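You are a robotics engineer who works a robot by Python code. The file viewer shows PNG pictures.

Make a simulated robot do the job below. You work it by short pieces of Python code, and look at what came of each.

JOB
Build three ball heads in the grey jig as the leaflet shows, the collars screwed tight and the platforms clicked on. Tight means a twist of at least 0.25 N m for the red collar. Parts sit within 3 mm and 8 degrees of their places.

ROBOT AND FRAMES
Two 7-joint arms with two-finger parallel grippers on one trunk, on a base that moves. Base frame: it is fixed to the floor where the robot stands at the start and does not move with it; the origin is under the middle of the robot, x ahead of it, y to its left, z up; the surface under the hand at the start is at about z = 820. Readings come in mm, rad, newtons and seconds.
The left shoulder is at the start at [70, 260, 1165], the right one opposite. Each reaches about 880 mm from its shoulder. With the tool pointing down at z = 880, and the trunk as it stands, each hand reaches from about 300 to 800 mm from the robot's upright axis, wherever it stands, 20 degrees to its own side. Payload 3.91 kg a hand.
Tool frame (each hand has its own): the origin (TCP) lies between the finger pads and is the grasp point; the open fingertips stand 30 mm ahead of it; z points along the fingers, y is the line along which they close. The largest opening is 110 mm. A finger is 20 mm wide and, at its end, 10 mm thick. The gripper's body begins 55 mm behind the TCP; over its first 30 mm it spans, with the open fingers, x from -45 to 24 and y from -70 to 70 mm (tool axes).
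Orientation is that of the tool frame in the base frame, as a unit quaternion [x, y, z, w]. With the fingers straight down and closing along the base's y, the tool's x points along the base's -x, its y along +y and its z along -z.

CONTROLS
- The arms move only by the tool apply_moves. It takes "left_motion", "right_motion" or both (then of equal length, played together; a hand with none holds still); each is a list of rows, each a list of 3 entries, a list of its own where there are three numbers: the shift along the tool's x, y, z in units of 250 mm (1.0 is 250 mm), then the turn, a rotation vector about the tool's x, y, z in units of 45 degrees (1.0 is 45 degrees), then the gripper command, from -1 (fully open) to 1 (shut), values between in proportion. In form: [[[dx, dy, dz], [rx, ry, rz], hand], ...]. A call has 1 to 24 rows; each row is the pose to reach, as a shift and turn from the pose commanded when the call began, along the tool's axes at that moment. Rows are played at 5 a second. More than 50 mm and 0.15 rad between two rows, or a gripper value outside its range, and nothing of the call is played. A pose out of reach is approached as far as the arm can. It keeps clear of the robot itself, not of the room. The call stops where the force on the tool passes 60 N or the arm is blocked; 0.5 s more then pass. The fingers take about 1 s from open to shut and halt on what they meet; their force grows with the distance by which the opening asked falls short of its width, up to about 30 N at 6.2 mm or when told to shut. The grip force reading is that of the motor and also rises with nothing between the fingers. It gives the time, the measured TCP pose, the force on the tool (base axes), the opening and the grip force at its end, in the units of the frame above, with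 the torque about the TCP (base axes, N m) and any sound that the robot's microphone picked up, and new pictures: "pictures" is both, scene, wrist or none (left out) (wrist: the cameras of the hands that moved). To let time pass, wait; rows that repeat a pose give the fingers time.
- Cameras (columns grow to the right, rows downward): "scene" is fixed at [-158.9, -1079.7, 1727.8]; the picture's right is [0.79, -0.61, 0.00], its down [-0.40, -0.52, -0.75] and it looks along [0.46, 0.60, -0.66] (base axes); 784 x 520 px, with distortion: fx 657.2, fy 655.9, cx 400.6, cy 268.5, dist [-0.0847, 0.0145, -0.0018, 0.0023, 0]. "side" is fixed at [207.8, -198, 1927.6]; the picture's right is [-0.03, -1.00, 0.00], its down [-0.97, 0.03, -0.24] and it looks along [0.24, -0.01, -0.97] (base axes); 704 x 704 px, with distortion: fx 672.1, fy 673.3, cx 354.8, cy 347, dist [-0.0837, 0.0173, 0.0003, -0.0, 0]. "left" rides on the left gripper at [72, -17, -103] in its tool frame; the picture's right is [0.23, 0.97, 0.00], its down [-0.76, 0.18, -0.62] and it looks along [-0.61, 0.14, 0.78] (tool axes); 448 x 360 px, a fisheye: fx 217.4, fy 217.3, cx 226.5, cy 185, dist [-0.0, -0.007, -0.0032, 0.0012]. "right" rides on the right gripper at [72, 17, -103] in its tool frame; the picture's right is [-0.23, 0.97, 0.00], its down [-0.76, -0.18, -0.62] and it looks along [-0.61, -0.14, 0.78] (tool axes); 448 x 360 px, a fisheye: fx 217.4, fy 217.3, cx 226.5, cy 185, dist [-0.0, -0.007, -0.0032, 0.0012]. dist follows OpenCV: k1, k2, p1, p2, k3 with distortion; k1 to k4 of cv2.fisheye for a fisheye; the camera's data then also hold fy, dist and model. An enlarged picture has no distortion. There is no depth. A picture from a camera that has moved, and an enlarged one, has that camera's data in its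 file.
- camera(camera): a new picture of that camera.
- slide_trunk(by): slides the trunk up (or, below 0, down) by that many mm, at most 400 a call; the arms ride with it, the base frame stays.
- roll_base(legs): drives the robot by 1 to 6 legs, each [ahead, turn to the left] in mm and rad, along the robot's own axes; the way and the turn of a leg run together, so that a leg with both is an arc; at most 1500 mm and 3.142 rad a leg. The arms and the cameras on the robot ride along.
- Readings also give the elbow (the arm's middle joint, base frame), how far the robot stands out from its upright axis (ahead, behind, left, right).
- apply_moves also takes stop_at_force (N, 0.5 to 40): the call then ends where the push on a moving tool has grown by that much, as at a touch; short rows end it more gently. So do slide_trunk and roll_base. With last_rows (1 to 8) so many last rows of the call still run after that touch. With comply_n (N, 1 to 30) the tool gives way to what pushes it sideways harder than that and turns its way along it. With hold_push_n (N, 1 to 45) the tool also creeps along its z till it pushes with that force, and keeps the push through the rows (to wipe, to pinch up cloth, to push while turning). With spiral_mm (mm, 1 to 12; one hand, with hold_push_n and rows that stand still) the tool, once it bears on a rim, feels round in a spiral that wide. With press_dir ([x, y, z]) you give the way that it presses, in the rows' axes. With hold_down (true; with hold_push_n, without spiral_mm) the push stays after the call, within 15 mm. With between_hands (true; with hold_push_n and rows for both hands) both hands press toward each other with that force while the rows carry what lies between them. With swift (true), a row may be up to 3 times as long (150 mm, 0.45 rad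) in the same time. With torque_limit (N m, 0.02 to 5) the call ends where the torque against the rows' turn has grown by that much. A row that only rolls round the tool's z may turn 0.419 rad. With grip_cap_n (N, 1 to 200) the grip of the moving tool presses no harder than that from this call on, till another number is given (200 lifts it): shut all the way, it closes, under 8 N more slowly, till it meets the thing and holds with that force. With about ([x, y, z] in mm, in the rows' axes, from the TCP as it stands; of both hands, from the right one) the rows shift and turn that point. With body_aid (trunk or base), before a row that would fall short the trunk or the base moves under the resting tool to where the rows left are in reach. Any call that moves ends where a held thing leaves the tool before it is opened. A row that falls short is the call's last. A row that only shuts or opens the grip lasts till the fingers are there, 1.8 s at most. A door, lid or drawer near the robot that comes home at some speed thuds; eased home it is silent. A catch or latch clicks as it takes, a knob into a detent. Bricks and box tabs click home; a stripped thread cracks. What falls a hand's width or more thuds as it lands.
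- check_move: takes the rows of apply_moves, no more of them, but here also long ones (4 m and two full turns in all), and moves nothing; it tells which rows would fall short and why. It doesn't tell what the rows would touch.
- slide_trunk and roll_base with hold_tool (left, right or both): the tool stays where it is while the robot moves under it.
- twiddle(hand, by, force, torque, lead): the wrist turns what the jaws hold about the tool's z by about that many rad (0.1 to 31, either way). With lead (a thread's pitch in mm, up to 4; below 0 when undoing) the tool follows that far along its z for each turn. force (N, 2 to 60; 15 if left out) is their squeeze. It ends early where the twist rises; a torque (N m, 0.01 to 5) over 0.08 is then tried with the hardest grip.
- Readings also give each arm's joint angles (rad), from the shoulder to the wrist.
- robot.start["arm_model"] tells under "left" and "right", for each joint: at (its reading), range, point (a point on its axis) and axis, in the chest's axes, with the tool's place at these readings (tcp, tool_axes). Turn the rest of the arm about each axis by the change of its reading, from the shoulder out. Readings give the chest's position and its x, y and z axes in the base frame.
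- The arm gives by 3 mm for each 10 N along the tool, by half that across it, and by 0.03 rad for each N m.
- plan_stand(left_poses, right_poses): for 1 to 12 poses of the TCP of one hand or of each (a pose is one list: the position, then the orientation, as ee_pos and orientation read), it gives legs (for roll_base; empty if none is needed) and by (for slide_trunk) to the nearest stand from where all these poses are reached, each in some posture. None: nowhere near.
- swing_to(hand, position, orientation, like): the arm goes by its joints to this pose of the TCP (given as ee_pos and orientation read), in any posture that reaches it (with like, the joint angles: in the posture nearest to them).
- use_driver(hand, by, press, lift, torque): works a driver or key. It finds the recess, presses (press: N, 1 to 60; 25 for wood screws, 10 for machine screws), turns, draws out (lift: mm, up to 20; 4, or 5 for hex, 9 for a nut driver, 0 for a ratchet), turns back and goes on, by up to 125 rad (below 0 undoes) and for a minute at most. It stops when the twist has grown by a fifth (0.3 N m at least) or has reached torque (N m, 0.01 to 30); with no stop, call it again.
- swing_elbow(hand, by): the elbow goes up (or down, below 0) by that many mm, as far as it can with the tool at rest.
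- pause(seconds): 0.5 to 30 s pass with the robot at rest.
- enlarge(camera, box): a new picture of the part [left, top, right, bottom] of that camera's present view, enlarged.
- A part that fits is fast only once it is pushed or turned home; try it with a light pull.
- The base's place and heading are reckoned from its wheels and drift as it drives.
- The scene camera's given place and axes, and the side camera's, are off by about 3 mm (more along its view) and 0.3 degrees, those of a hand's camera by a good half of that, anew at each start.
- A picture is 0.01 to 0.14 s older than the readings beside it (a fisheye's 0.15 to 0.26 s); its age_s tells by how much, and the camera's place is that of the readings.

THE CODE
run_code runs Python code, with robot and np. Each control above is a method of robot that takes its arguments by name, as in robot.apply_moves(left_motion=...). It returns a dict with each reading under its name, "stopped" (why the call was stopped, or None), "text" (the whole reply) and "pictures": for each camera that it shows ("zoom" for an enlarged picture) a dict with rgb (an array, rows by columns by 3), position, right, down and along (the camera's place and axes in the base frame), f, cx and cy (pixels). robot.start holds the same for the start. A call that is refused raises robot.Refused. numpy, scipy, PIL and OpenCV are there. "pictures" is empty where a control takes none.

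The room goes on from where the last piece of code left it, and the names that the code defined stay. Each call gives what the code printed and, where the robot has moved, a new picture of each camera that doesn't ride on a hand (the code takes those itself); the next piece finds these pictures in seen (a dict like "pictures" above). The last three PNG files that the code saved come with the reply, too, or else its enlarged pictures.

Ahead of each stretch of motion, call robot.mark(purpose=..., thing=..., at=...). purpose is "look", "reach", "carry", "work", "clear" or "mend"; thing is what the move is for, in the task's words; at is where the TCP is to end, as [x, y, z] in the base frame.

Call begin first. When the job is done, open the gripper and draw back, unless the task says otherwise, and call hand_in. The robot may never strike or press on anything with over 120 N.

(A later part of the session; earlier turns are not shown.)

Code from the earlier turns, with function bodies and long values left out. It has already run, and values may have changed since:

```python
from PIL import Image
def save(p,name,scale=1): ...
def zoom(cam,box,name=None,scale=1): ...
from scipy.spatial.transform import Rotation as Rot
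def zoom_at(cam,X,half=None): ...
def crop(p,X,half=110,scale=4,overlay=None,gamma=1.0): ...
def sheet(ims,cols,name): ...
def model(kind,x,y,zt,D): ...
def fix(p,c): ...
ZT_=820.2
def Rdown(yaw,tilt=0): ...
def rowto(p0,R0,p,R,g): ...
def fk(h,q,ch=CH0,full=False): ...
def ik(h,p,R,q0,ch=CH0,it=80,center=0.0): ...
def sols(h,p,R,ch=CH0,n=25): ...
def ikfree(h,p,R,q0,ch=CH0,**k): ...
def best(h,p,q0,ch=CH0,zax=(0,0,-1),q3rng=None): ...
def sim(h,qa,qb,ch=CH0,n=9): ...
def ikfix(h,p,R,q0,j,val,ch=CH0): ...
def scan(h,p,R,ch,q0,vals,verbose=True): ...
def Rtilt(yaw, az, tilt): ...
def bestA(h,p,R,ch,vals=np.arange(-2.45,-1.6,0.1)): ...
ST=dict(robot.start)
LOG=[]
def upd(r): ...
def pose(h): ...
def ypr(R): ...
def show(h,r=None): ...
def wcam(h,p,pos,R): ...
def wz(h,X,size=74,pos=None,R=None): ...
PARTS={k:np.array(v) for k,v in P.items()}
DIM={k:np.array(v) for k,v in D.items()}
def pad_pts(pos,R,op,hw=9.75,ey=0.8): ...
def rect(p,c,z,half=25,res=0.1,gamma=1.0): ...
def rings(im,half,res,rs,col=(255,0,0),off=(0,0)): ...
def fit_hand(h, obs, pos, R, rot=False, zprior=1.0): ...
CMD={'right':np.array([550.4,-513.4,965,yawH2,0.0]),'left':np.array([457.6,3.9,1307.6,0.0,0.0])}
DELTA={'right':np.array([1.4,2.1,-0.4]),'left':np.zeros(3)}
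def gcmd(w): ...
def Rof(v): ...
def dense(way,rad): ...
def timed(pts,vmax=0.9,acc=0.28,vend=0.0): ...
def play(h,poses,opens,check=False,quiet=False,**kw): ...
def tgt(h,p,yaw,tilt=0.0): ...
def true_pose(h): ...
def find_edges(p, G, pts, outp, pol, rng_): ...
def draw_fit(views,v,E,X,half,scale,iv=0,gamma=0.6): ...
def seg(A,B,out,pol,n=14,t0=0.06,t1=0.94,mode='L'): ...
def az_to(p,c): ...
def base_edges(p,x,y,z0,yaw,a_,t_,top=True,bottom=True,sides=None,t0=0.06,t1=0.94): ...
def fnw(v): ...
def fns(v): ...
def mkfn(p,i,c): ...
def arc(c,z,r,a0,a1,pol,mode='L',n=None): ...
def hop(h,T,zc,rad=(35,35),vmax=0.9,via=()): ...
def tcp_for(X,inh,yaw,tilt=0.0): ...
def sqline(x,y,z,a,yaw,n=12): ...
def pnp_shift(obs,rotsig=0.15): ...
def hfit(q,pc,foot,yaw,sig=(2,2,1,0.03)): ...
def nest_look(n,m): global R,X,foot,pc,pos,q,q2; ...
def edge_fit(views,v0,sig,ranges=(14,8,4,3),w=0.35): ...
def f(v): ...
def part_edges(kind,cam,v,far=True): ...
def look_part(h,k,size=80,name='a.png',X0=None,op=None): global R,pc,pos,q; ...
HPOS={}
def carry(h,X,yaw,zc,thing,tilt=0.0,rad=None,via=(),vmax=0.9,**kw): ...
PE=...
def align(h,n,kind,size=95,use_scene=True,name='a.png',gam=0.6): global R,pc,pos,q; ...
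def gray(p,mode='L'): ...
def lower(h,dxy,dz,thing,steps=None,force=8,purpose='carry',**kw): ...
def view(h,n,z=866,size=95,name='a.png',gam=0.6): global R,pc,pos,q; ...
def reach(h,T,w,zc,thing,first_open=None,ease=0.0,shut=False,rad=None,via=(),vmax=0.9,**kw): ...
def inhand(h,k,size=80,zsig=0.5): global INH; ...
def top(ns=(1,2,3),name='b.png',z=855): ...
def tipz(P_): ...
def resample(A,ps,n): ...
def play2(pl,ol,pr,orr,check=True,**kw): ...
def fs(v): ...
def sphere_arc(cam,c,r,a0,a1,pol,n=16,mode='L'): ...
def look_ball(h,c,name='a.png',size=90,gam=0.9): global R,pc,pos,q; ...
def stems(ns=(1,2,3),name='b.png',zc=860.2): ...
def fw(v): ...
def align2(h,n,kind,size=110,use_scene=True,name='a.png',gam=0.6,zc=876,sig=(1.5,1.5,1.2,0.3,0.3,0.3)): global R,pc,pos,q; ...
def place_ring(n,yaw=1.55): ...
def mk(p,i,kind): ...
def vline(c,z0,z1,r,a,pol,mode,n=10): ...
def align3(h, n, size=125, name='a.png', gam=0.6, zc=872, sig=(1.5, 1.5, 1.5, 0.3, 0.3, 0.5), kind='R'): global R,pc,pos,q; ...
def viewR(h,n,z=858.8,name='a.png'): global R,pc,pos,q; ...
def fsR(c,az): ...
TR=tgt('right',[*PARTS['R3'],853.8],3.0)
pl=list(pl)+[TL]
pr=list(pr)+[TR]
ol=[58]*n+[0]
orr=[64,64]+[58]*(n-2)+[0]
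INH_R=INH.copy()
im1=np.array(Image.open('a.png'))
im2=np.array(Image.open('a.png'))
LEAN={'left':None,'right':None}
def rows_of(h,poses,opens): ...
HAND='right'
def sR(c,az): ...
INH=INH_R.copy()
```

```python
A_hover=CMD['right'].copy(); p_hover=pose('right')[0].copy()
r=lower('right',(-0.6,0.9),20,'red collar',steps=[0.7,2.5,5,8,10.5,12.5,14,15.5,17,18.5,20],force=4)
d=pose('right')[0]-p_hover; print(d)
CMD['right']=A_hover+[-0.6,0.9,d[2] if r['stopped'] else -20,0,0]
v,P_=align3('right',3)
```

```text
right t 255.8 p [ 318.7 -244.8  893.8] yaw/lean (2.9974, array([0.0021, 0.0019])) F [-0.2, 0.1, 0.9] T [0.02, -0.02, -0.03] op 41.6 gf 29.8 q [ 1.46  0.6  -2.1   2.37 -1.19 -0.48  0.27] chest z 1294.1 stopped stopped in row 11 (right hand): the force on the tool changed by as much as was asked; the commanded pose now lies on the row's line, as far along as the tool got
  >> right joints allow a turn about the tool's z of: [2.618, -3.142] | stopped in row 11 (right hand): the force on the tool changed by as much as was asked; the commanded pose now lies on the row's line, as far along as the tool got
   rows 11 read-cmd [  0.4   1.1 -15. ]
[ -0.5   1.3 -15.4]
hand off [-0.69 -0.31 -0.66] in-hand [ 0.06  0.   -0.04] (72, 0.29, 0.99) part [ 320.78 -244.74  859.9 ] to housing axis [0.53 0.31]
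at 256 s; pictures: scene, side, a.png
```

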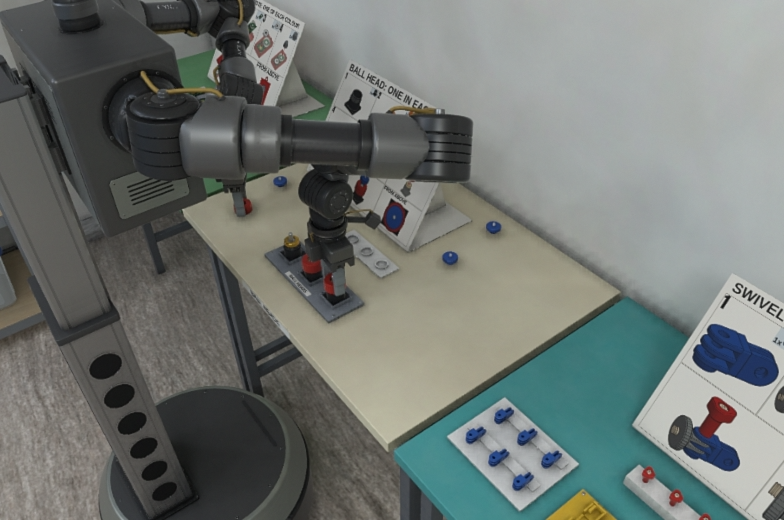

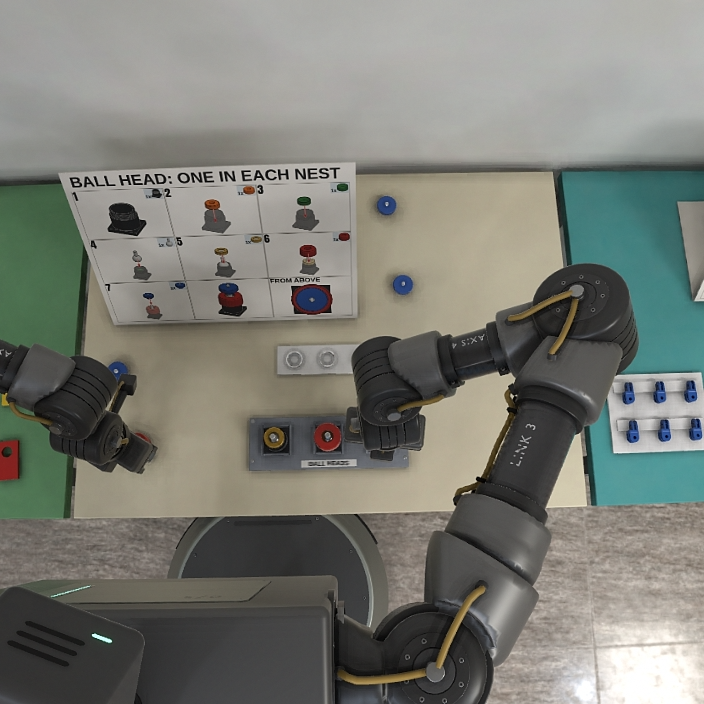

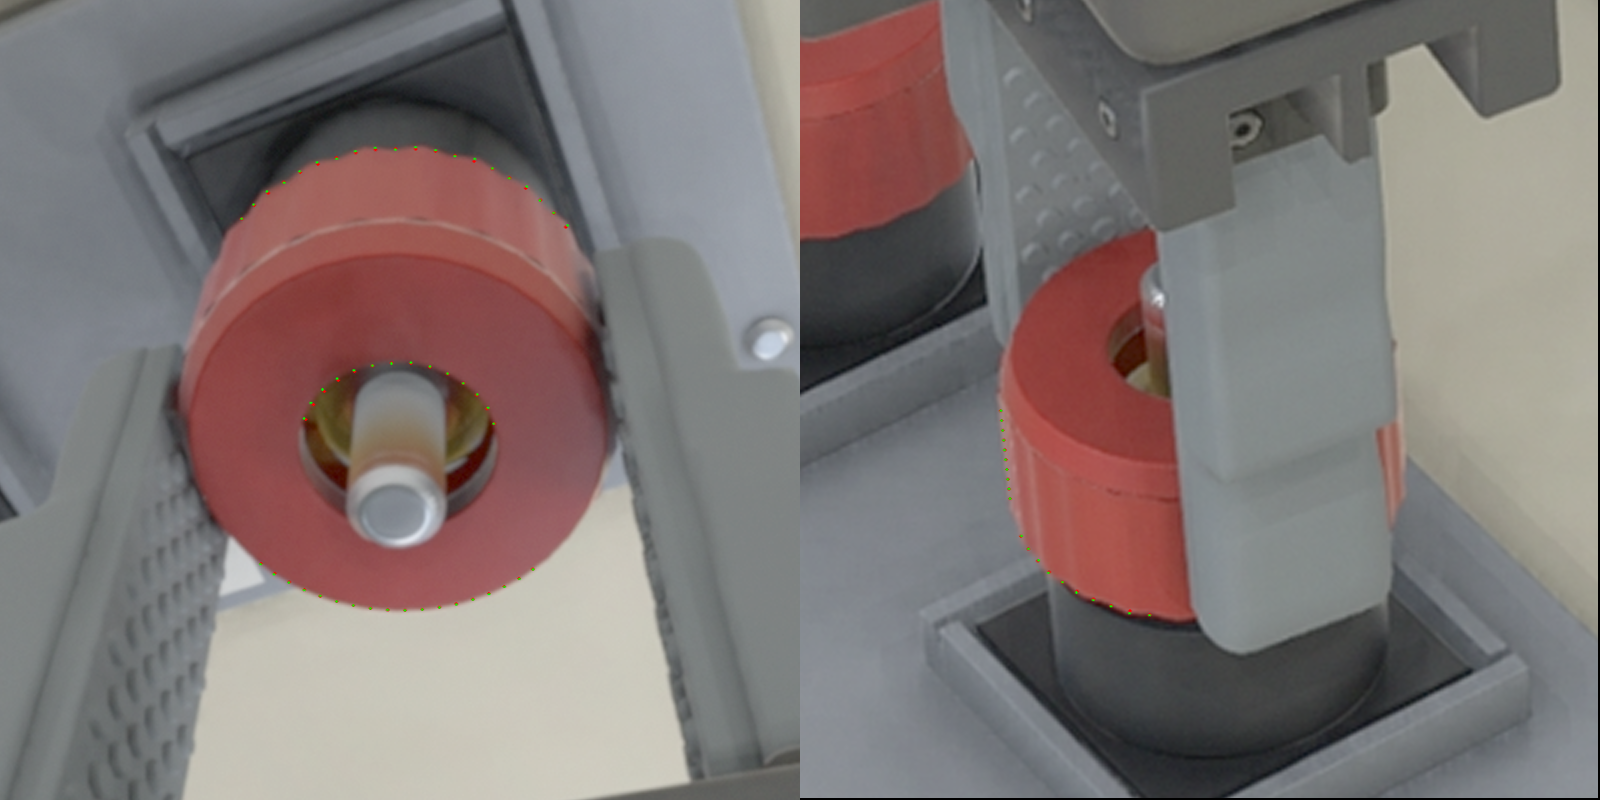

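```python
def first_turn(h,inh,ang=2.0,n=9):
    A=CMD[h].copy(); z0=pose(h)[0][2]
    t=np.arange(1,n+1)/n; s=0.5*t+0.5*(3*t**2-2*t**3)
    rows=[[[0,0,0],[0,0,float(ang*a/(np.pi/4))],1] for a in s]
    c=A[:3]+Rof(A)@np.r_[inh[:2],0]; B=A.copy(); B[3]-=ang; B[:3]=c-Rof(B)@np.r_[inh[:2],0]
    robot.mark(purpose='work',thing='red collar',at=(B[:3]+DELTA[h]+[0,0,-0.5]).round(1).tolist())
    r=upd(robot.apply_moves(**{h+'_motion':rows},about=[float(inh[0]),float(inh[1]),0.0],hold_push_n=3,torque_limit=0.25))
    show(h,r); B[2]+=pose(h)[0][2]-z0
    if r['stopped'] is None: CMD[h]=B
    print('read-cmd',(pose(h)[0]-B[:3]).round(1)); return r,c
r,cen=first_turn('right',INH_R)
v,P_=align3('right',3)
```

```text
right t 258.1 p [ 320.6 -244.1  892.9] yaw/lean (0.9971, array([ 0.0011, -0.0062])) F [-2.3, -1.7, 3.8] T [-0.11, 0.03, 0.03] op 41.6 gf 30.1 q [ 1.45  0.6  -2.08  2.36 -1.22 -0.48  2.28] chest z 1294.2 stopped None
  >> right joints allow a turn about the tool's z of: [0.698, -5.236]
read-cmd [-0.6 -0.3  0.4]
hand off [-0.1  -0.48 -0.52] in-hand [-0.04 -0.08 -0.04] (86, 0.41, 0.91) part [ 321.26 -244.99  859.13] to housing axis [0.04 0.56]
at 258 s; pictures: scene, side, a.png
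```

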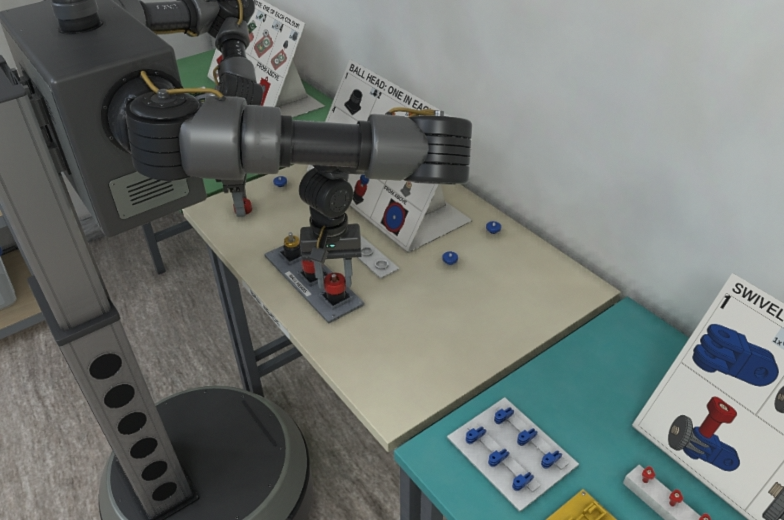

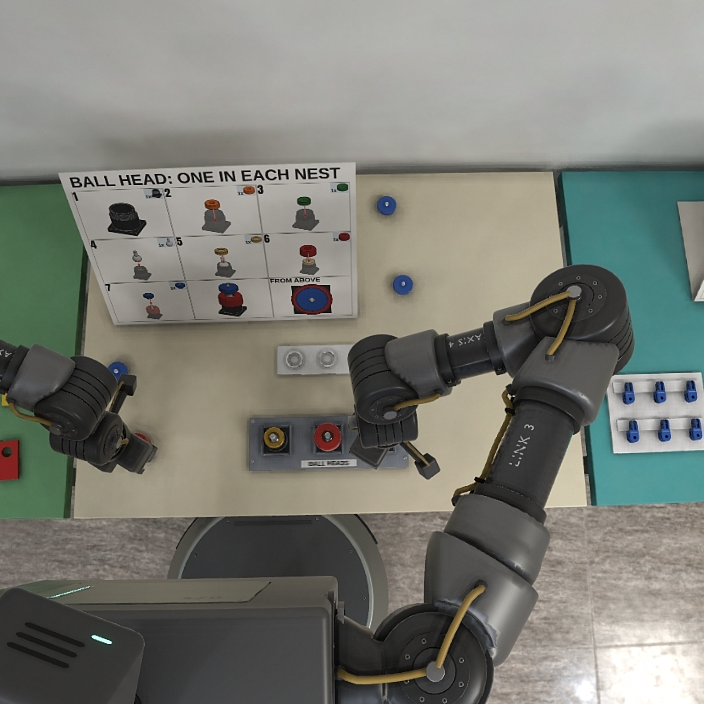

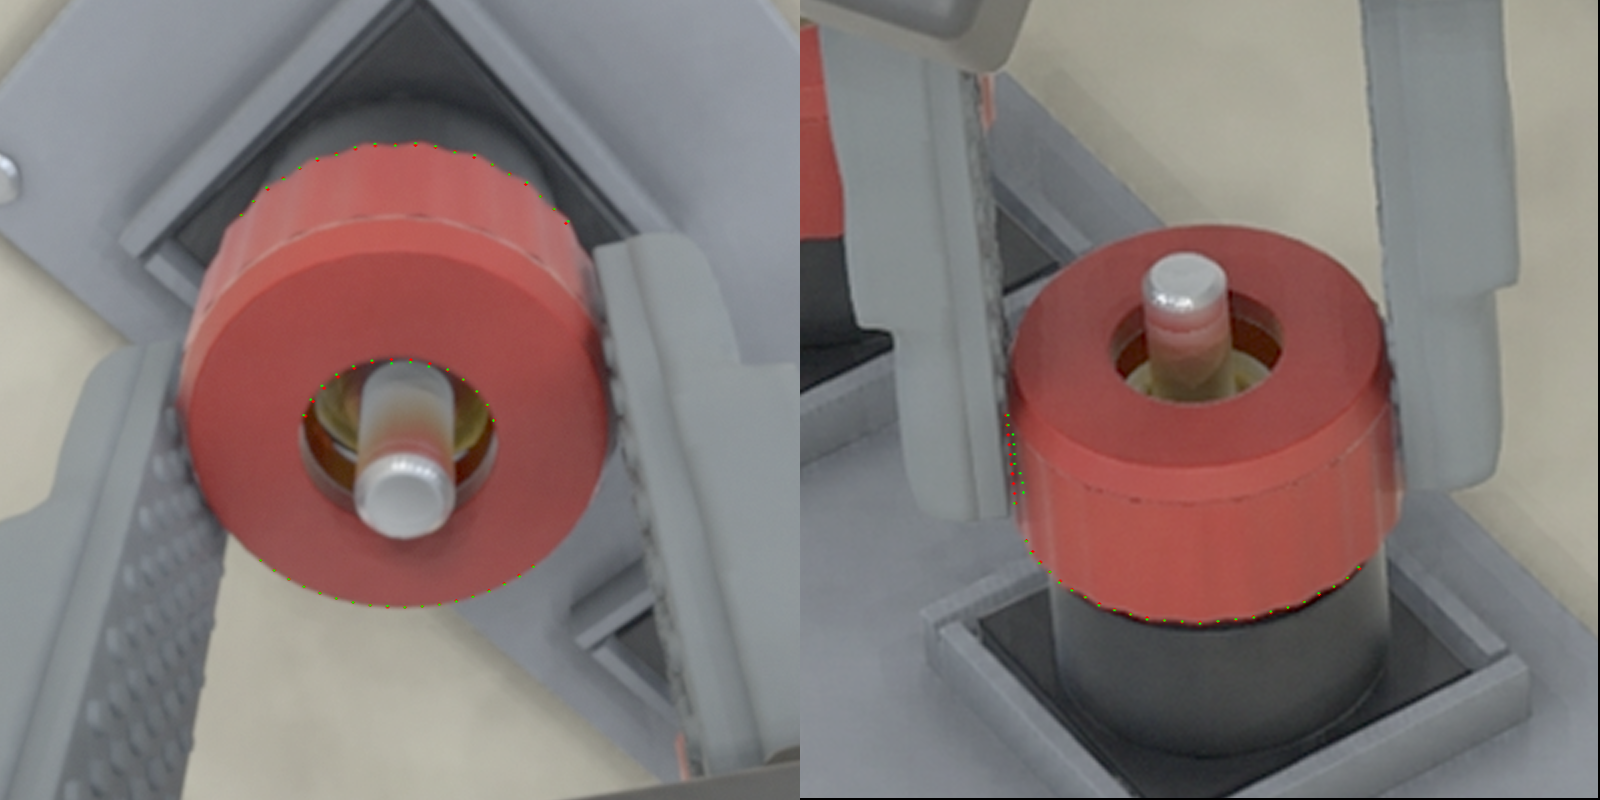

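```python
def return_stroke(h,c,yaw,w=51,dz=0.3):
    A=CMD[h].copy(); B=A.copy(); B[:2]=c[:2]; B[2]+=dz; M=(A+B)/2
    ang=yaw-A[3]; n=int(np.ceil(abs(ang)/0.33)); t=np.arange(1,n+1)/n; s=0.55*t+0.45*(3*t**2-2*t**3)
    ps=[A,B]+[B+[0,0,0,ang*a,0] for a in s]
    robot.mark(purpose='work',thing='red collar',at=(B[:3]+DELTA[h]).round(1).tolist())
    return play(h,ps,w)
cen2=cen+[-0.1,0.0,0]
r=return_stroke('right',cen2,3.2)
A_tw=CMD['right'].copy(); p_tw=pose('right')[0].copy()
robot.mark(purpose='work',thing='red collar',at=(true_pose('right')[0]+[0,0,-4.2]).round(1).tolist())
r=upd(robot.twiddle(hand='right',by=27,force=15,torque=0.4,lead=1.25))
show('right',r)
viewR('right',3,z=854.9)
```

```text
right t 261.4 p [ 321.7 -245.5  891.9] yaw/lean (-3.0796, array([ 0.0021, -0.0039])) F [-0.4, 0.3, -0.2] T [-0.01, 0.02, 0.01] op 50.7 gf 0.1 q [ 1.43  0.62 -2.03  2.37 -1.26 -0.47  0.07] chest z 1289.5 stopped None
  >> right joints allow a turn about the tool's z of: [2.793, -2.967]
   rows 9 read-cmd [ 1.9  0.  -0.9]
right t 322.8 p [ 320.  -244.9  888. ] yaw/lean (0.7518, array([-0.0112, -0.0044])) F [-0.7, 0.1, -0.8] T [-0.02, 0.01, -0.01] op 64.2 gf 0.1 q [ 1.24  0.67 -1.76  2.36 -1.48 -0.45  2.51] chest z 1289.5 stopped None
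  >> fingers rolled: 18.151 | strokes: 7
at 323 s; pictures: scene, side, a.png
```

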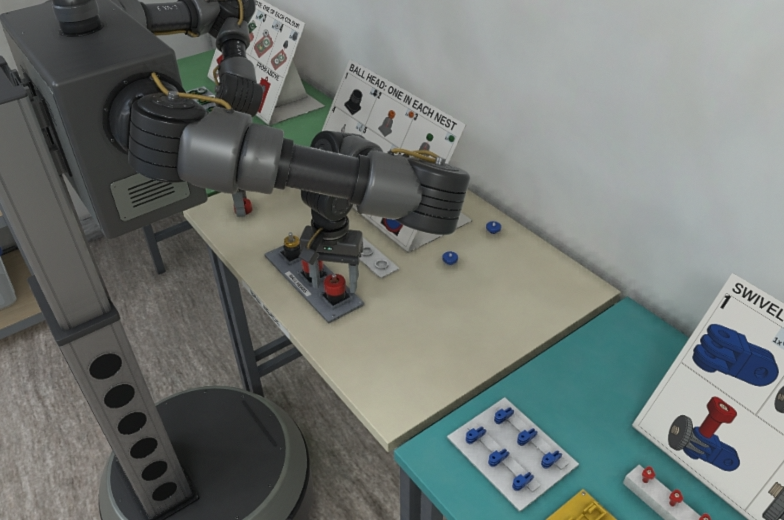

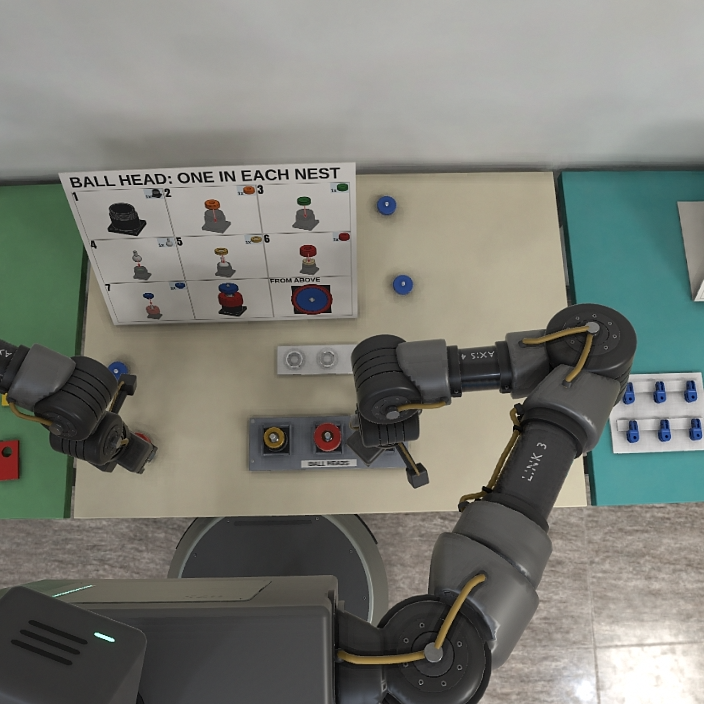

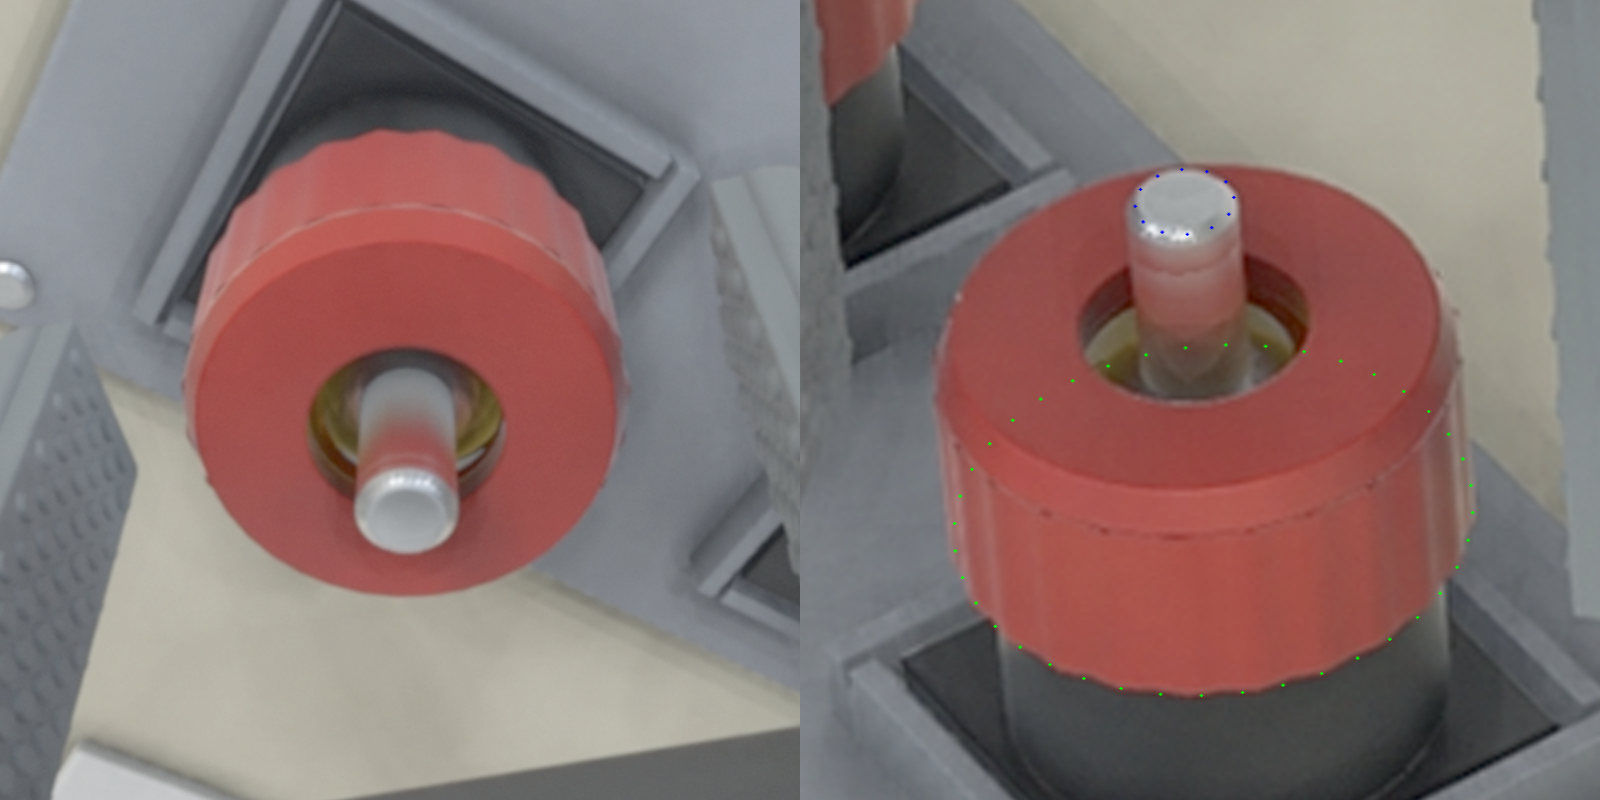

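```python
robot.mark(purpose='work',thing='red collar',at=[321.3,-244.4,888.0])
r=upd(robot.twiddle(hand='right',by=8,force=15,torque=0.4,lead=1.25))
show('right',r)
viewR('right',3,z=854.9)
```

```text
right t 357.4 p [ 320.6 -245.7  887.6] yaw/lean (-3.1416, array([-0.004,  0.006])) F [-0.7, 0.5, -0.6] T [0.03, 0.01, -0.01] op 64.9 gf 0.2 q [ 1.22  0.68 -1.74  2.36 -1.48 -0.46  0.1 ] chest z 1289.5 stopped the twist at the wrist rose to the torque asked for
  >> fingers rolled: 3.822 | strokes: 4 | stopped: the twist at the wrist rose to the torque asked for
at 357 s; pictures: scene, side, a.png
```

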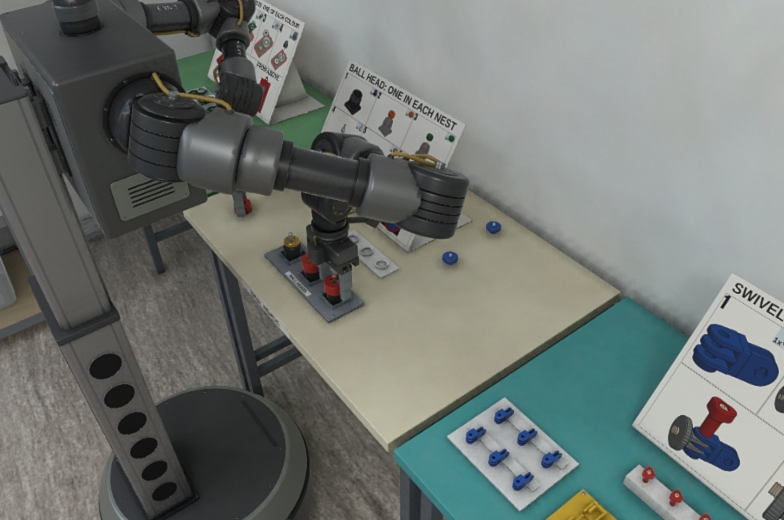

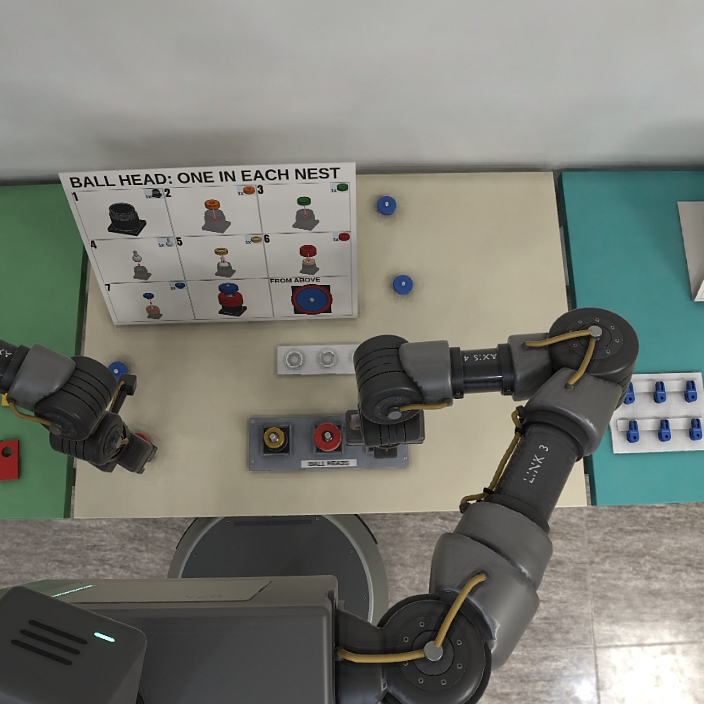

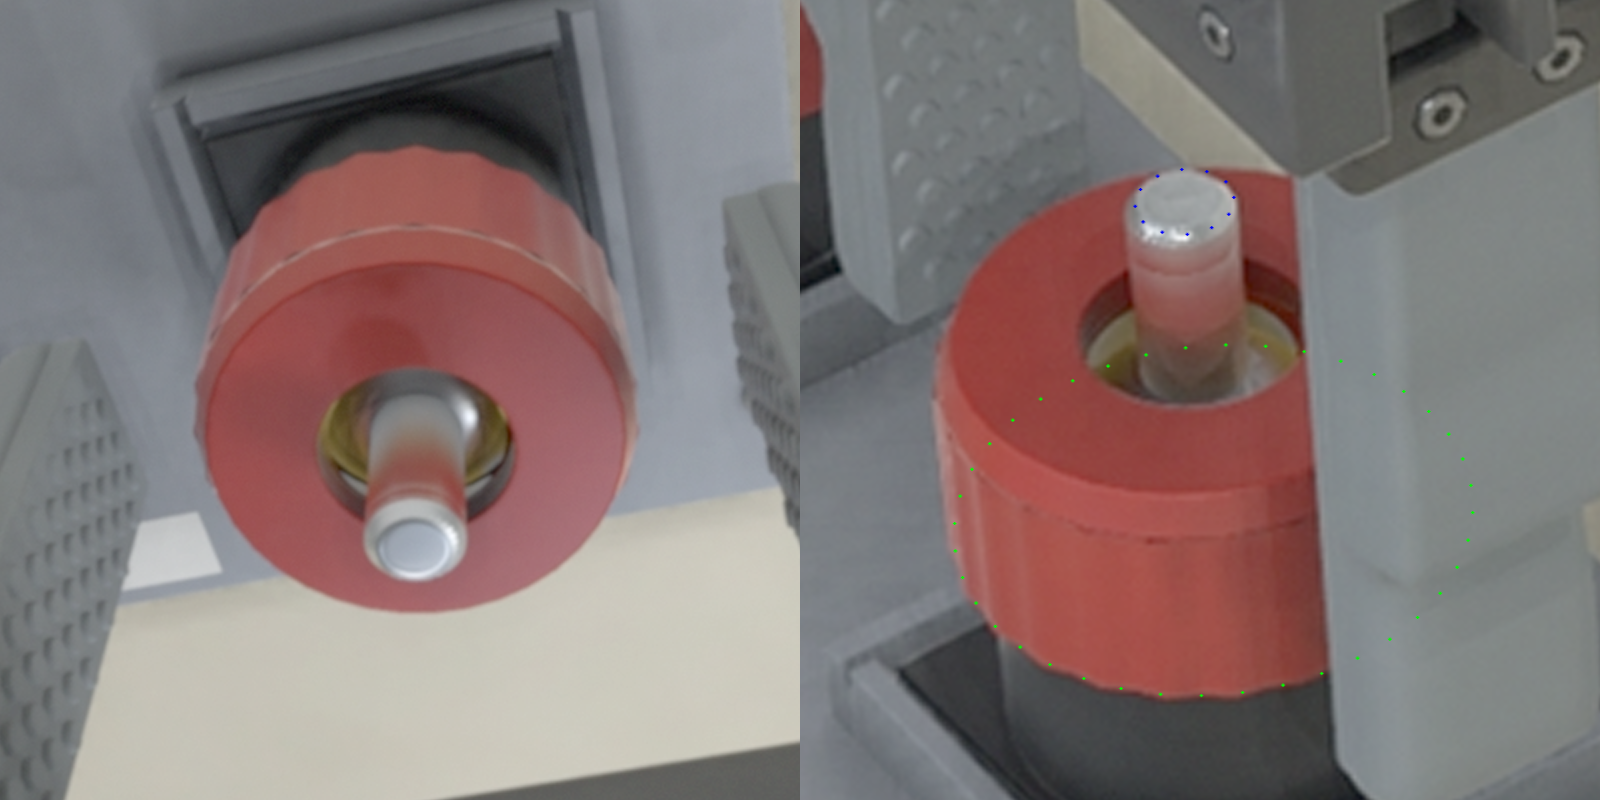

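```python
ims=[];PV={}
for c,hf,sc in (('side',83,3),('scene',83,3)):
    for k in ('P1','P2','P3'):
        X=np.r_[PARTS[k],832]; p=fix(zoom_at(c,X),c); PV[c,k]=p
        ims.append(crop(p,X,hf,sc,gamma=0.6,overlay=[(model('P',*PARTS[k],ZT_,DIM)[::4],(255,255,0))])[0])
sheet(ims,3,'a.png')
p=zoom('scene',[380,170,530,270]); save(p,'b.png')
ch=np.array(ST['chest position']); print(ch)
# leaflet board: corners
LB=np.array([[530,-211,820],[689,-211,1083]])
def d_leaf(P):
    a,b=LB[0][[0,2]],LB[1][[0,2]]; x=P[[0,2]]; t=np.clip((x-a)@(b-a)/((b-a)@(b-a)),0,1); d=np.linalg.norm(x-a-t*(b-a))
    return np.hypot(d,max(-211-P[1],0))
for yaw in (2.65,3.0,3.3,3.6):
  for tilt in (0.0,0.15,0.25,0.31,0.38):
    Rr=Rdown(yaw,tilt); p=np.r_[PARTS['P3'],ZT_]-Rr@np.array([0,0,36.])
    for dz in (0,50):
        qq,m=bestA('right',p+[0,0,dz],Rr,ch,np.arange(-2.45,-1.2,0.1))
        if m>-5:
            pts=fk('right',qq,ch,True)[2]
            print(yaw,tilt,dz,qq.round(2),round(m,2),'elb',pts[3].round(0),'j5',pts[4].round(0),'j6',pts[5].round(0),'j7',pts[6].round(0),'dleaf',[int(d_leaf(x)) for x in pts[4:]])
        else: print(yaw,tilt,dz,'no')
```

```text
[   0.5    0.3 1289.5]
2.65 0.0 0 no
2.65 0.0 50 no
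2.65 0.15 0 no
2.65 0.15 50 [ 1.43  0.   -2.45  0.32 -0.96  0.62 -0.43] 0.12 elb [ 442. -241. 1215.] j5 [ 666. -215. 1150.] j6 [ 701. -254. 1094.] j7 [ 708. -258. 1039.] dleaf [71, 46, 61]
2.65 0.25 0 [ 1.35  0.03 -2.25  0.35 -0.93  0.31 -0.49] 0.32 elb [ 436. -248. 1187.] j5 [ 653. -216. 1105.] j6 [ 682. -244. 1039.] j7 [ 694. -250.  986.] dleaf [42, 36, 66]
2.65 0.25 50 [ 1.48  0.14 -2.15  0.62 -1.01  0.19 -0.44] 0.42 elb [ 446. -287. 1239.] j5 [ 657. -224. 1160.] j6 [ 682. -244. 1089.] j7 [ 694. -250. 1036.] dleaf [84, 34, 48]
2.65 0.31 0 [ 1.36  0.12 -2.05  0.54 -0.96  0.04 -0.51] 0.5 elb [ 438. -279. 1197.] j5 [ 648. -224. 1108.] j6 [ 670. -238. 1035.] j7 [ 685. -246.  983.] dleaf [50, 28, 59]
2.65 0.31 50 [ 1.48  0.19 -2.05  0.74 -1.02  0.01 -0.43] 0.45 elb [ 444. -305. 1240.] j5 [ 649. -226. 1159.] j6 [ 670. -238. 1085.] j7 [ 685. -246. 1033.] dleaf [87, 32, 41]
2.65 0.38 0 [ 1.38  0.18 -2.05  0.71 -0.92 -0.1  -0.43] 0.52 elb [ 438. -300. 1203.] j5 [ 636. -223. 1104.] j6 [ 657. -231. 1030.] j7 [ 675. -241.  979.] dleaf [57, 19, 51]
2.65 0.38 50 [ 1.49  0.23 -2.05  0.87 -0.99 -0.11 -0.36] 0.47 elb [ 442. -319. 1244.] j5 [ 637. -223. 1155.] j6 [ 657. -231. 1080.] j7 [ 675. -241. 1029.] dleaf [89, 32, 33]
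3.0 0.0 0 no
3.0 0.0 50 no
3.0 0.15 0 no
3.0 0.15 50 [ 1.48  0.09 -2.35  0.47 -0.92  0.52 -0.76] 0.22 elb [ 445. -270. 1232.] j5 [ 664. -234. 1156.] j6 [ 697. -266. 1094.] j7 [ 706. -267. 1039.] dleaf [80, 56, 66]
3.0 0.25 0 [ 1.36  0.16 -2.05  0.52 -0.91  0.17 -0.89] 0.49 elb [ 437. -292. 1198.] j5 [ 650. -249. 1111.] j6 [ 675. -262. 1039.] j7 [ 689. -264.  986.] dleaf [60, 52, 73]
3.0 0.25 50 [ 1.48  0.23 -2.05  0.73 -0.97  0.13 -0.81] 0.5 elb [ 442. -321. 1242.] j5 [ 651. -252. 1162.] j6 [ 675. -262. 1089.] j7 [ 689. -264. 1036.] dleaf [96, 53, 58]
3.0 0.31 0 [ 1.36  0.24 -1.95  0.7  -0.89 -0.01 -0.88] 0.57 elb [ 434. -323. 1200.] j5 [ 640. -258. 1109.] j6 [ 663. -261. 1035.] j7 [ 679. -263.  983.] dleaf [73, 49, 67]
3.0 0.31 50 [ 1.49  0.29 -2.05  0.88 -0.91  0.03 -0.74] 0.52 elb [ 439. -341. 1247.] j5 [ 638. -256. 1159.] j6 [ 663. -261. 1085.] j7 [ 679. -263. 1033.] dleaf [101, 55, 54]
3.0 0.38 0 [ 1.36  0.31 -1.95  0.85 -0.83 -0.13 -0.82] 0.62 elb [ 430. -346. 1203.] j5 [ 625. -263. 1104.] j6 [ 648. -259. 1030.] j7 [ 668. -261.  979.] dleaf [83, 48, 61]
3.0 0.38 50 [ 1.47  0.35 -1.95  0.98 -0.91 -0.14 -0.75] 0.56 elb [ 432. -363. 1240.] j5 [ 626. -263. 1154.] j6 [ 648. -259. 1080.] j7 [ 668. -261. 1029.] dleaf [108, 58, 51]
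3.3 0.0 0 no
3.3 0.0 50 no
3.3 0.15 0 no
3.3 0.15 50 [ 1.44  0.09 -2.25  0.38 -0.98  0.52 -1.18] 0.32 elb [ 444. -269. 1223.] j5 [ 668. -244. 1158.] j6 [ 697. -276. 1094.] j7 [ 706. -274. 1039.] dleaf [84, 66, 73]
3.3 0.25 0 [ 1.37  0.2  -2.05  0.56 -0.86  0.23 -1.18] 0.52 elb [ 436. -309. 1200.] j5 [ 648. -267. 1111.] j6 [ 676. -279. 1039.] j7 [ 689. -277.  986.] dleaf [74, 69, 83]
3.3 0.25 50 [ 1.48  0.27 -2.05  0.76 -0.92  0.19 -1.11] 0.52 elb [ 439. -336. 1243.] j5 [ 649. -270. 1161.] j6 [ 676. -279. 1089.] j7 [ 689. -277. 1036.] dleaf [106, 69, 70]
3.3 0.31 0 [ 1.36  0.29 -1.95  0.72 -0.83  0.07 -1.18] 0.62 elb [ 431. -341. 1202.] j5 [ 637. -280. 1108.] j6 [ 663. -281. 1035.] j7 [ 679. -279.  983.] dleaf [90, 70, 80]
3.3 0.31 50 [ 1.46  0.35 -1.95  0.88 -0.9   0.05 -1.11] 0.57 elb [ 433. -362. 1240.] j5 [ 637. -282. 1159.] j6 [ 663. -281. 1085.] j7 [ 679. -279. 1033.] dleaf [115, 74, 69]
3.3 0.38 0 [ 1.33  0.37 -1.85  0.86 -0.8  -0.08 -1.2 ] 0.67 elb [ 422. -369. 1196.] j5 [ 623. -293. 1103.] j6 [ 648. -284. 1030.] j7 [ 668. -280.  979.] dleaf [106, 72, 78]
3.3 0.38 50 [ 1.46  0.41 -1.95  1.01 -0.82 -0.05 -1.07] 0.62 elb [ 426. -384. 1240.] j5 [ 622. -291. 1153.] j6 [ 648. -284. 1080.] j7 [ 668. -280. 1029.] dleaf [125, 79, 70]
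3.6 0.0 0 no
3.6 0.0 50 no
3.6 0.15 0 no
3.6 0.15 50 [ 1.47  0.12 -2.35  0.46 -0.87  0.61 -1.37] 0.22 elb [ 445. -282. 1230.] j5 [ 665. -254. 1155.] j6 [ 701. -285. 1094.] j7 [ 708. -282. 1039.] dleaf [87, 75, 80]
3.6 0.25 0 [ 1.35  0.19 -2.05  0.47 -0.85  0.35 -1.53] 0.43 elb [ 435. -305. 1194.] j5 [ 652. -280. 1110.] j6 [ 681. -295. 1039.] j7 [ 693. -289.  986.] dleaf [82, 85, 94]
3.6 0.25 50 [ 1.47  0.28 -2.05  0.71 -0.9   0.29 -1.44] 0.52 elb [ 438. -338. 1240.] j5 [ 652. -285. 1160.] j6 [ 681. -295. 1089.] j7 [ 693. -289. 1036.] dleaf [113, 84, 82]
3.6 0.31 0 [ 1.35  0.29 -1.95  0.65 -0.81  0.2  -1.52] 0.62 elb [ 430. -342. 1198.] j5 [ 641. -297. 1107.] j6 [ 669. -301. 1035.] j7 [ 684. -293.  983.] dleaf [102, 90, 95]
3.6 0.31 50 [ 1.46  0.36 -1.95  0.82 -0.87  0.17 -1.45] 0.6 elb [ 431. -366. 1237.] j5 [ 641. -300. 1158.] j6 [ 669. -301. 1085.] j7 [ 684. -293. 1033.] dleaf [125, 91, 85]
3.6 0.38 0 [ 1.33  0.38 -1.85  0.79 -0.77  0.08 -1.54] 0.7 elb [ 420. -373. 1194.] j5 [ 627. -314. 1102.] j6 [ 656. -307. 1030.] j7 [ 674. -298.  979.] dleaf [121, 96, 96]
3.6 0.38 50 [ 1.42  0.44 -1.85  0.93 -0.84  0.06 -1.47] 0.63 elb [ 420. -393. 1229.] j5 [ 628. -316. 1152.] j6 [ 656. -307. 1080.] j7 [ 674. -298. 1029.] dleaf [139, 100, 88]
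at 357 s; pictures: a.png, b.png
```

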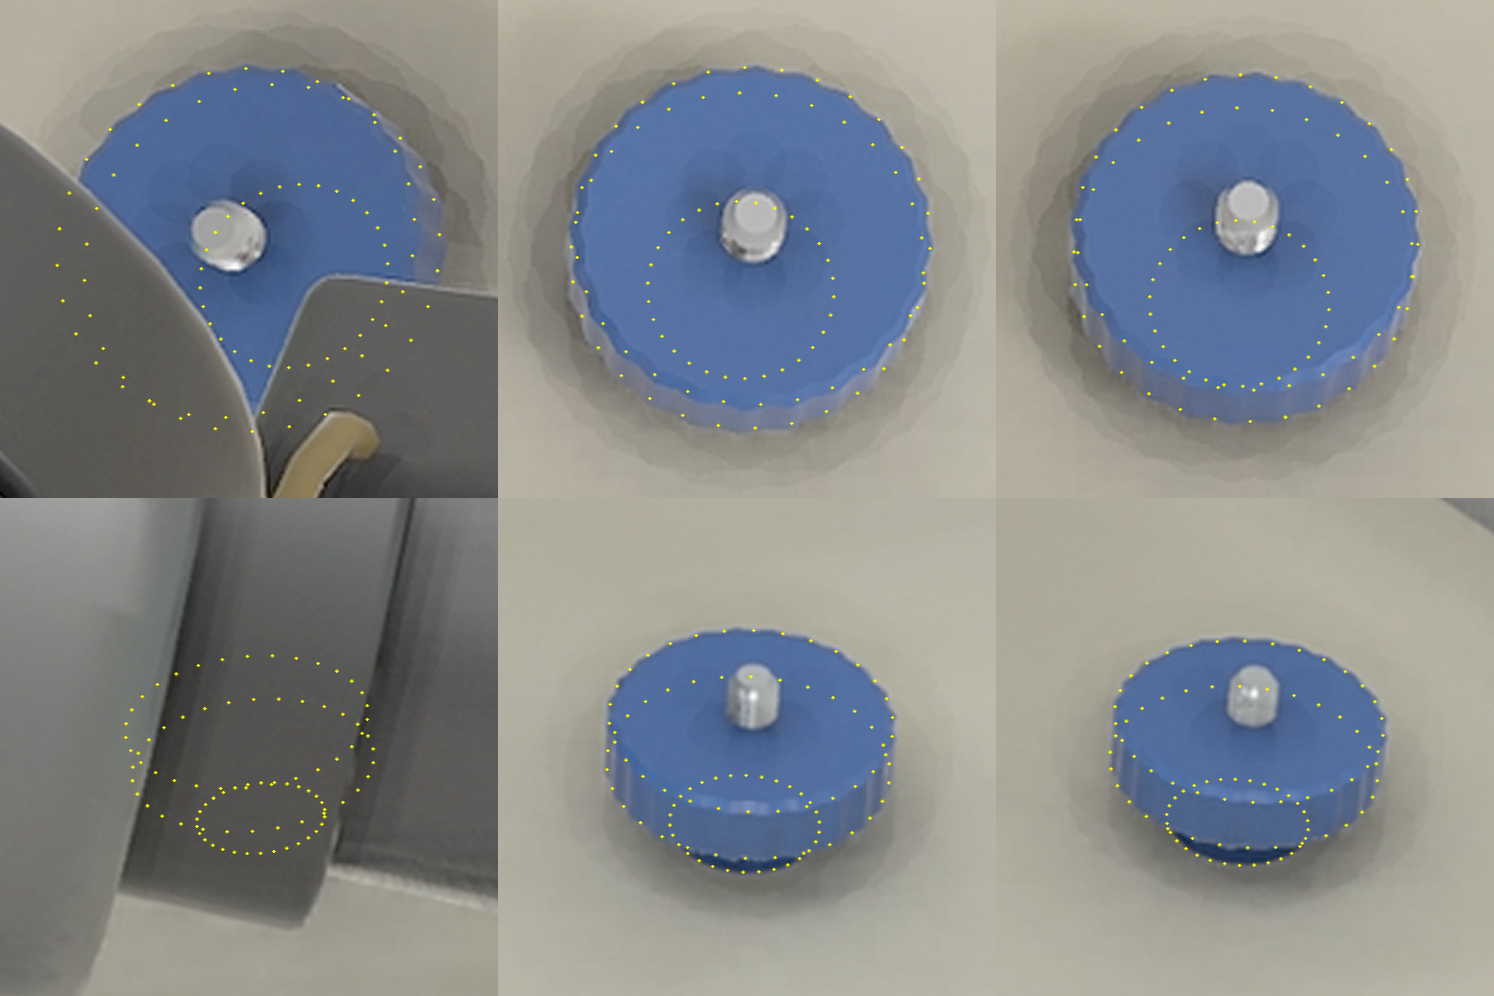

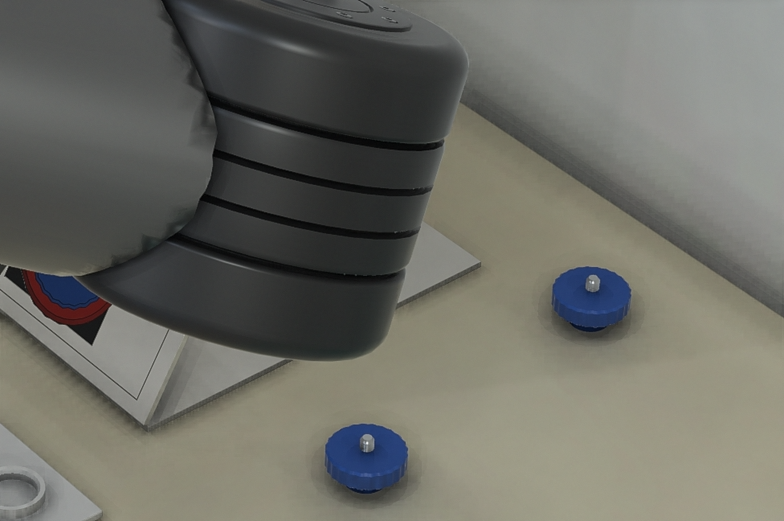

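```python
TP=0.36; YP=3.65
INH_P3=np.array([0,0,23.4])+Rdown(YP,TP).T@np.array([0,0,-12.4]); print(INH_P3)
for n_ in (2,3):
  for yaw in (1.6,1.9,2.2,2.5):
    for zb in (880,905):
        p=tcp_for(np.r_[HPOS[n_],zb],INH_P3,yaw,TP); qq,m=bestA('right',p,Rdown(yaw,TP),ch)
        print(n_,yaw,zb,p.round(0),qq.round(2),round(m,2))
CMD['right']=np.r_[pose('right')[0]-[0.2,0.3,1.6],3.1416,0.0]; LEAN['right']=(-0.004,0.005)
TG=tgt('right',tcp_for(np.r_[PARTS['P3'],ZT_],INH_P3,YP,TP),YP,TP); zt=Rdown(YP,TP)[:,2]
TH=TG.copy(); TH[:3]-=zt*32
A=CMD['right']; up=A.copy(); up[2]=935
mid=np.r_[560,-320,935,3.5,0.25]; pre=TH.copy(); pre[:3]-=zt*40
pr=timed(dense([A,up,mid,pre,TH],[(20,50),80,(50,30)]))
for b in pr:
    out=[]
    for j3 in (-2.2,-1.7):
        qq,er,mar=ikfix('right',b[:3],Rof(b),[1.4,0.4,j3,1.5,-0.9,0.1,-1],2,j3,ch); pts=fk('right',qq,ch,True)[2]
        seg=[pts[3]+(pts[4]-pts[3])*t for t in (0,.25,.5,.75)]+list(pts[4:]); Rb=Rof(b)
        body=[b[:3]+Rb@np.array([x,y,z]) for x in(-45,24) for y in(-70,70) for z in(-55,-100)]+[b[:3]+Rb@np.array([90,17,-103])]
        out.append((int(min(d_leaf(x) for x in seg)),int(min(d_leaf(x) for x in body)),round(mar,2),round(er,1)))
    print(b.round(2),out)
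```

```text
[-4.36820049  0.         35.00512061]
2 1.6 880 [ 321. -151.  914.] [ 1.65 -0.1  -2.25  2.22 -1.25 -0.11  2.22] 0.22
2 1.6 905 [ 321. -151.  939.] [ 1.75 -0.11 -2.25  2.27 -1.19 -0.06  2.25] 0.24
2 1.9 880 [ 319. -152.  914.] [ 1.7  -0.21 -2.35  2.29 -1.17 -0.23  2.06] 0.2
2 1.9 905 [ 319. -152.  939.] [ 1.73 -0.16 -2.25  2.34 -1.26 -0.18  2.09] 0.17
2 2.2 880 [ 317. -153.  914.] [ 1.67 -0.23 -2.35  2.36 -1.26 -0.36  1.91] 0.15
2 2.2 905 [ 317. -153.  939.] [ 1.78 -0.26 -2.35  2.41 -1.18 -0.32  1.93] 0.1
2 2.5 880 [ 315. -154.  914.] [ 1.69 -0.31 -2.45  2.43 -1.21 -0.53  1.74] 0.09
2 2.5 905 [ 315. -154.  939.] [ 1.81 -0.35 -2.45  2.48 -1.11 -0.49  1.75] 0.03
3 1.6 880 [ 321. -236.  914.] [ 1.65  0.11 -2.35  2.35 -1.25 -0.27  2.14] 0.16
3 1.6 905 [ 321. -236.  939.] [ 1.8   0.03 -2.45  2.4  -1.08 -0.23  2.16] 0.11
3 1.9 880 [ 319. -237.  914.] [ 1.67  0.01 -2.45  2.42 -1.21 -0.41  2.  ] 0.09
3 1.9 905 [ 319. -237.  939.] [ 1.76 -0.01 -2.45  2.48 -1.16 -0.37  2.02] 0.04
3 2.2 880 [ 316. -238.  914.] [ 1.62 -0.01 -2.45  2.49 -1.33 -0.56  1.87] 0.02
3 2.2 905 [ 316. -238.  939.] [ 1.71 -0.04 -2.45  2.56 -1.28 -0.52  1.89] -0.04
3 2.5 880 [ 315. -239.  914.] [ 1.55 -0.   -2.45  2.57 -1.49 -0.71  1.75] -0.05
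3 2.5 905 [ 315. -239.  939.] [ 1.63 -0.04 -2.45  2.63 -1.44 -0.67  1.79] -0.12
[ 320.4  -246.    893.65    3.14    0.  ] [(289, 200, np.float64(0.14), np.float64(0.0)), (289, 200, np.float64(-0.06), np.float64(0.0))]
[ 320.4  -246.    913.26    3.14    0.  ] [(299, 210, np.float64(0.09), np.float64(0.0)), (299, 210, np.float64(-0.08), np.float64(0.0))]
[ 327.52 -248.2   927.45    3.15    0.01] [(301, 212, np.float64(0.08), np.float64(0.0)), (301, 212, np.float64(-0.07), np.float64(0.0))]
[ 351.06 -255.47  934.21    3.19    0.03] [(289, 200, np.float64(0.13), np.float64(0.0)), (289, 200, np.float64(-0.04), np.float64(0.0))]
[ 388.26 -266.96  935.      3.24    0.07] [(264, 177, np.float64(0.23), np.float64(0.0)), (264, 177, np.float64(0.02), np.float64(0.0))]
[ 430.21 -279.91  935.      3.31    0.11] [(238, 153, np.float64(0.35), np.float64(0.0)), (238, 153, np.float64(0.09), np.float64(0.0))]
[ 472.16 -292.87  935.      3.37    0.16] [(213, 133, np.float64(0.37), np.float64(0.0)), (213, 133, np.float64(0.16), np.float64(0.0))]
[ 514.51 -304.38  934.71    3.43    0.2 ] [(191, 112, np.float64(0.37), np.float64(0.0)), (191, 112, np.float64(0.25), np.float64(0.0))]
[ 557.98 -310.06  933.28    3.49    0.24] [(169, 83, np.float64(0.37), np.float64(0.0)), (169, 83, np.float64(0.32), np.float64(0.0))]
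[ 601.73 -308.78  930.54    3.54    0.28] [(145, 53, np.float64(0.37), np.float64(0.0)), (145, 53, np.float64(0.39), np.float64(0.0))]
[ 644.65 -300.58  926.58    3.59    0.32] [(121, 25, np.float64(0.37), np.float64(0.0)), (121, 25, np.float64(0.45), np.float64(0.0))]
[ 681.12 -291.82  919.45    3.63    0.34] [(104, 26, np.float64(0.37), np.float64(0.0)), (104, 26, np.float64(0.49), np.float64(0.0))]
[ 703.   -285.37  904.43    3.65    0.36] [(97, 23, np.float64(0.37), np.float64(0.0)), (97, 23, np.float64(0.53), np.float64(0.0))]
[ 710.25 -282.13  889.56    3.65    0.36] [(95, 31, np.float64(0.37), np.float64(0.0)), (95, 31, np.float64(0.55), np.float64(0.0))]
[ 712.19 -281.05  883.65    3.65    0.36] [(95, 34, np.float64(0.37), np.float64(0.0)), (95, 34, np.float64(0.56), np.float64(0.0))]
at 357 s; pictures: none, as the robot has not moved
```

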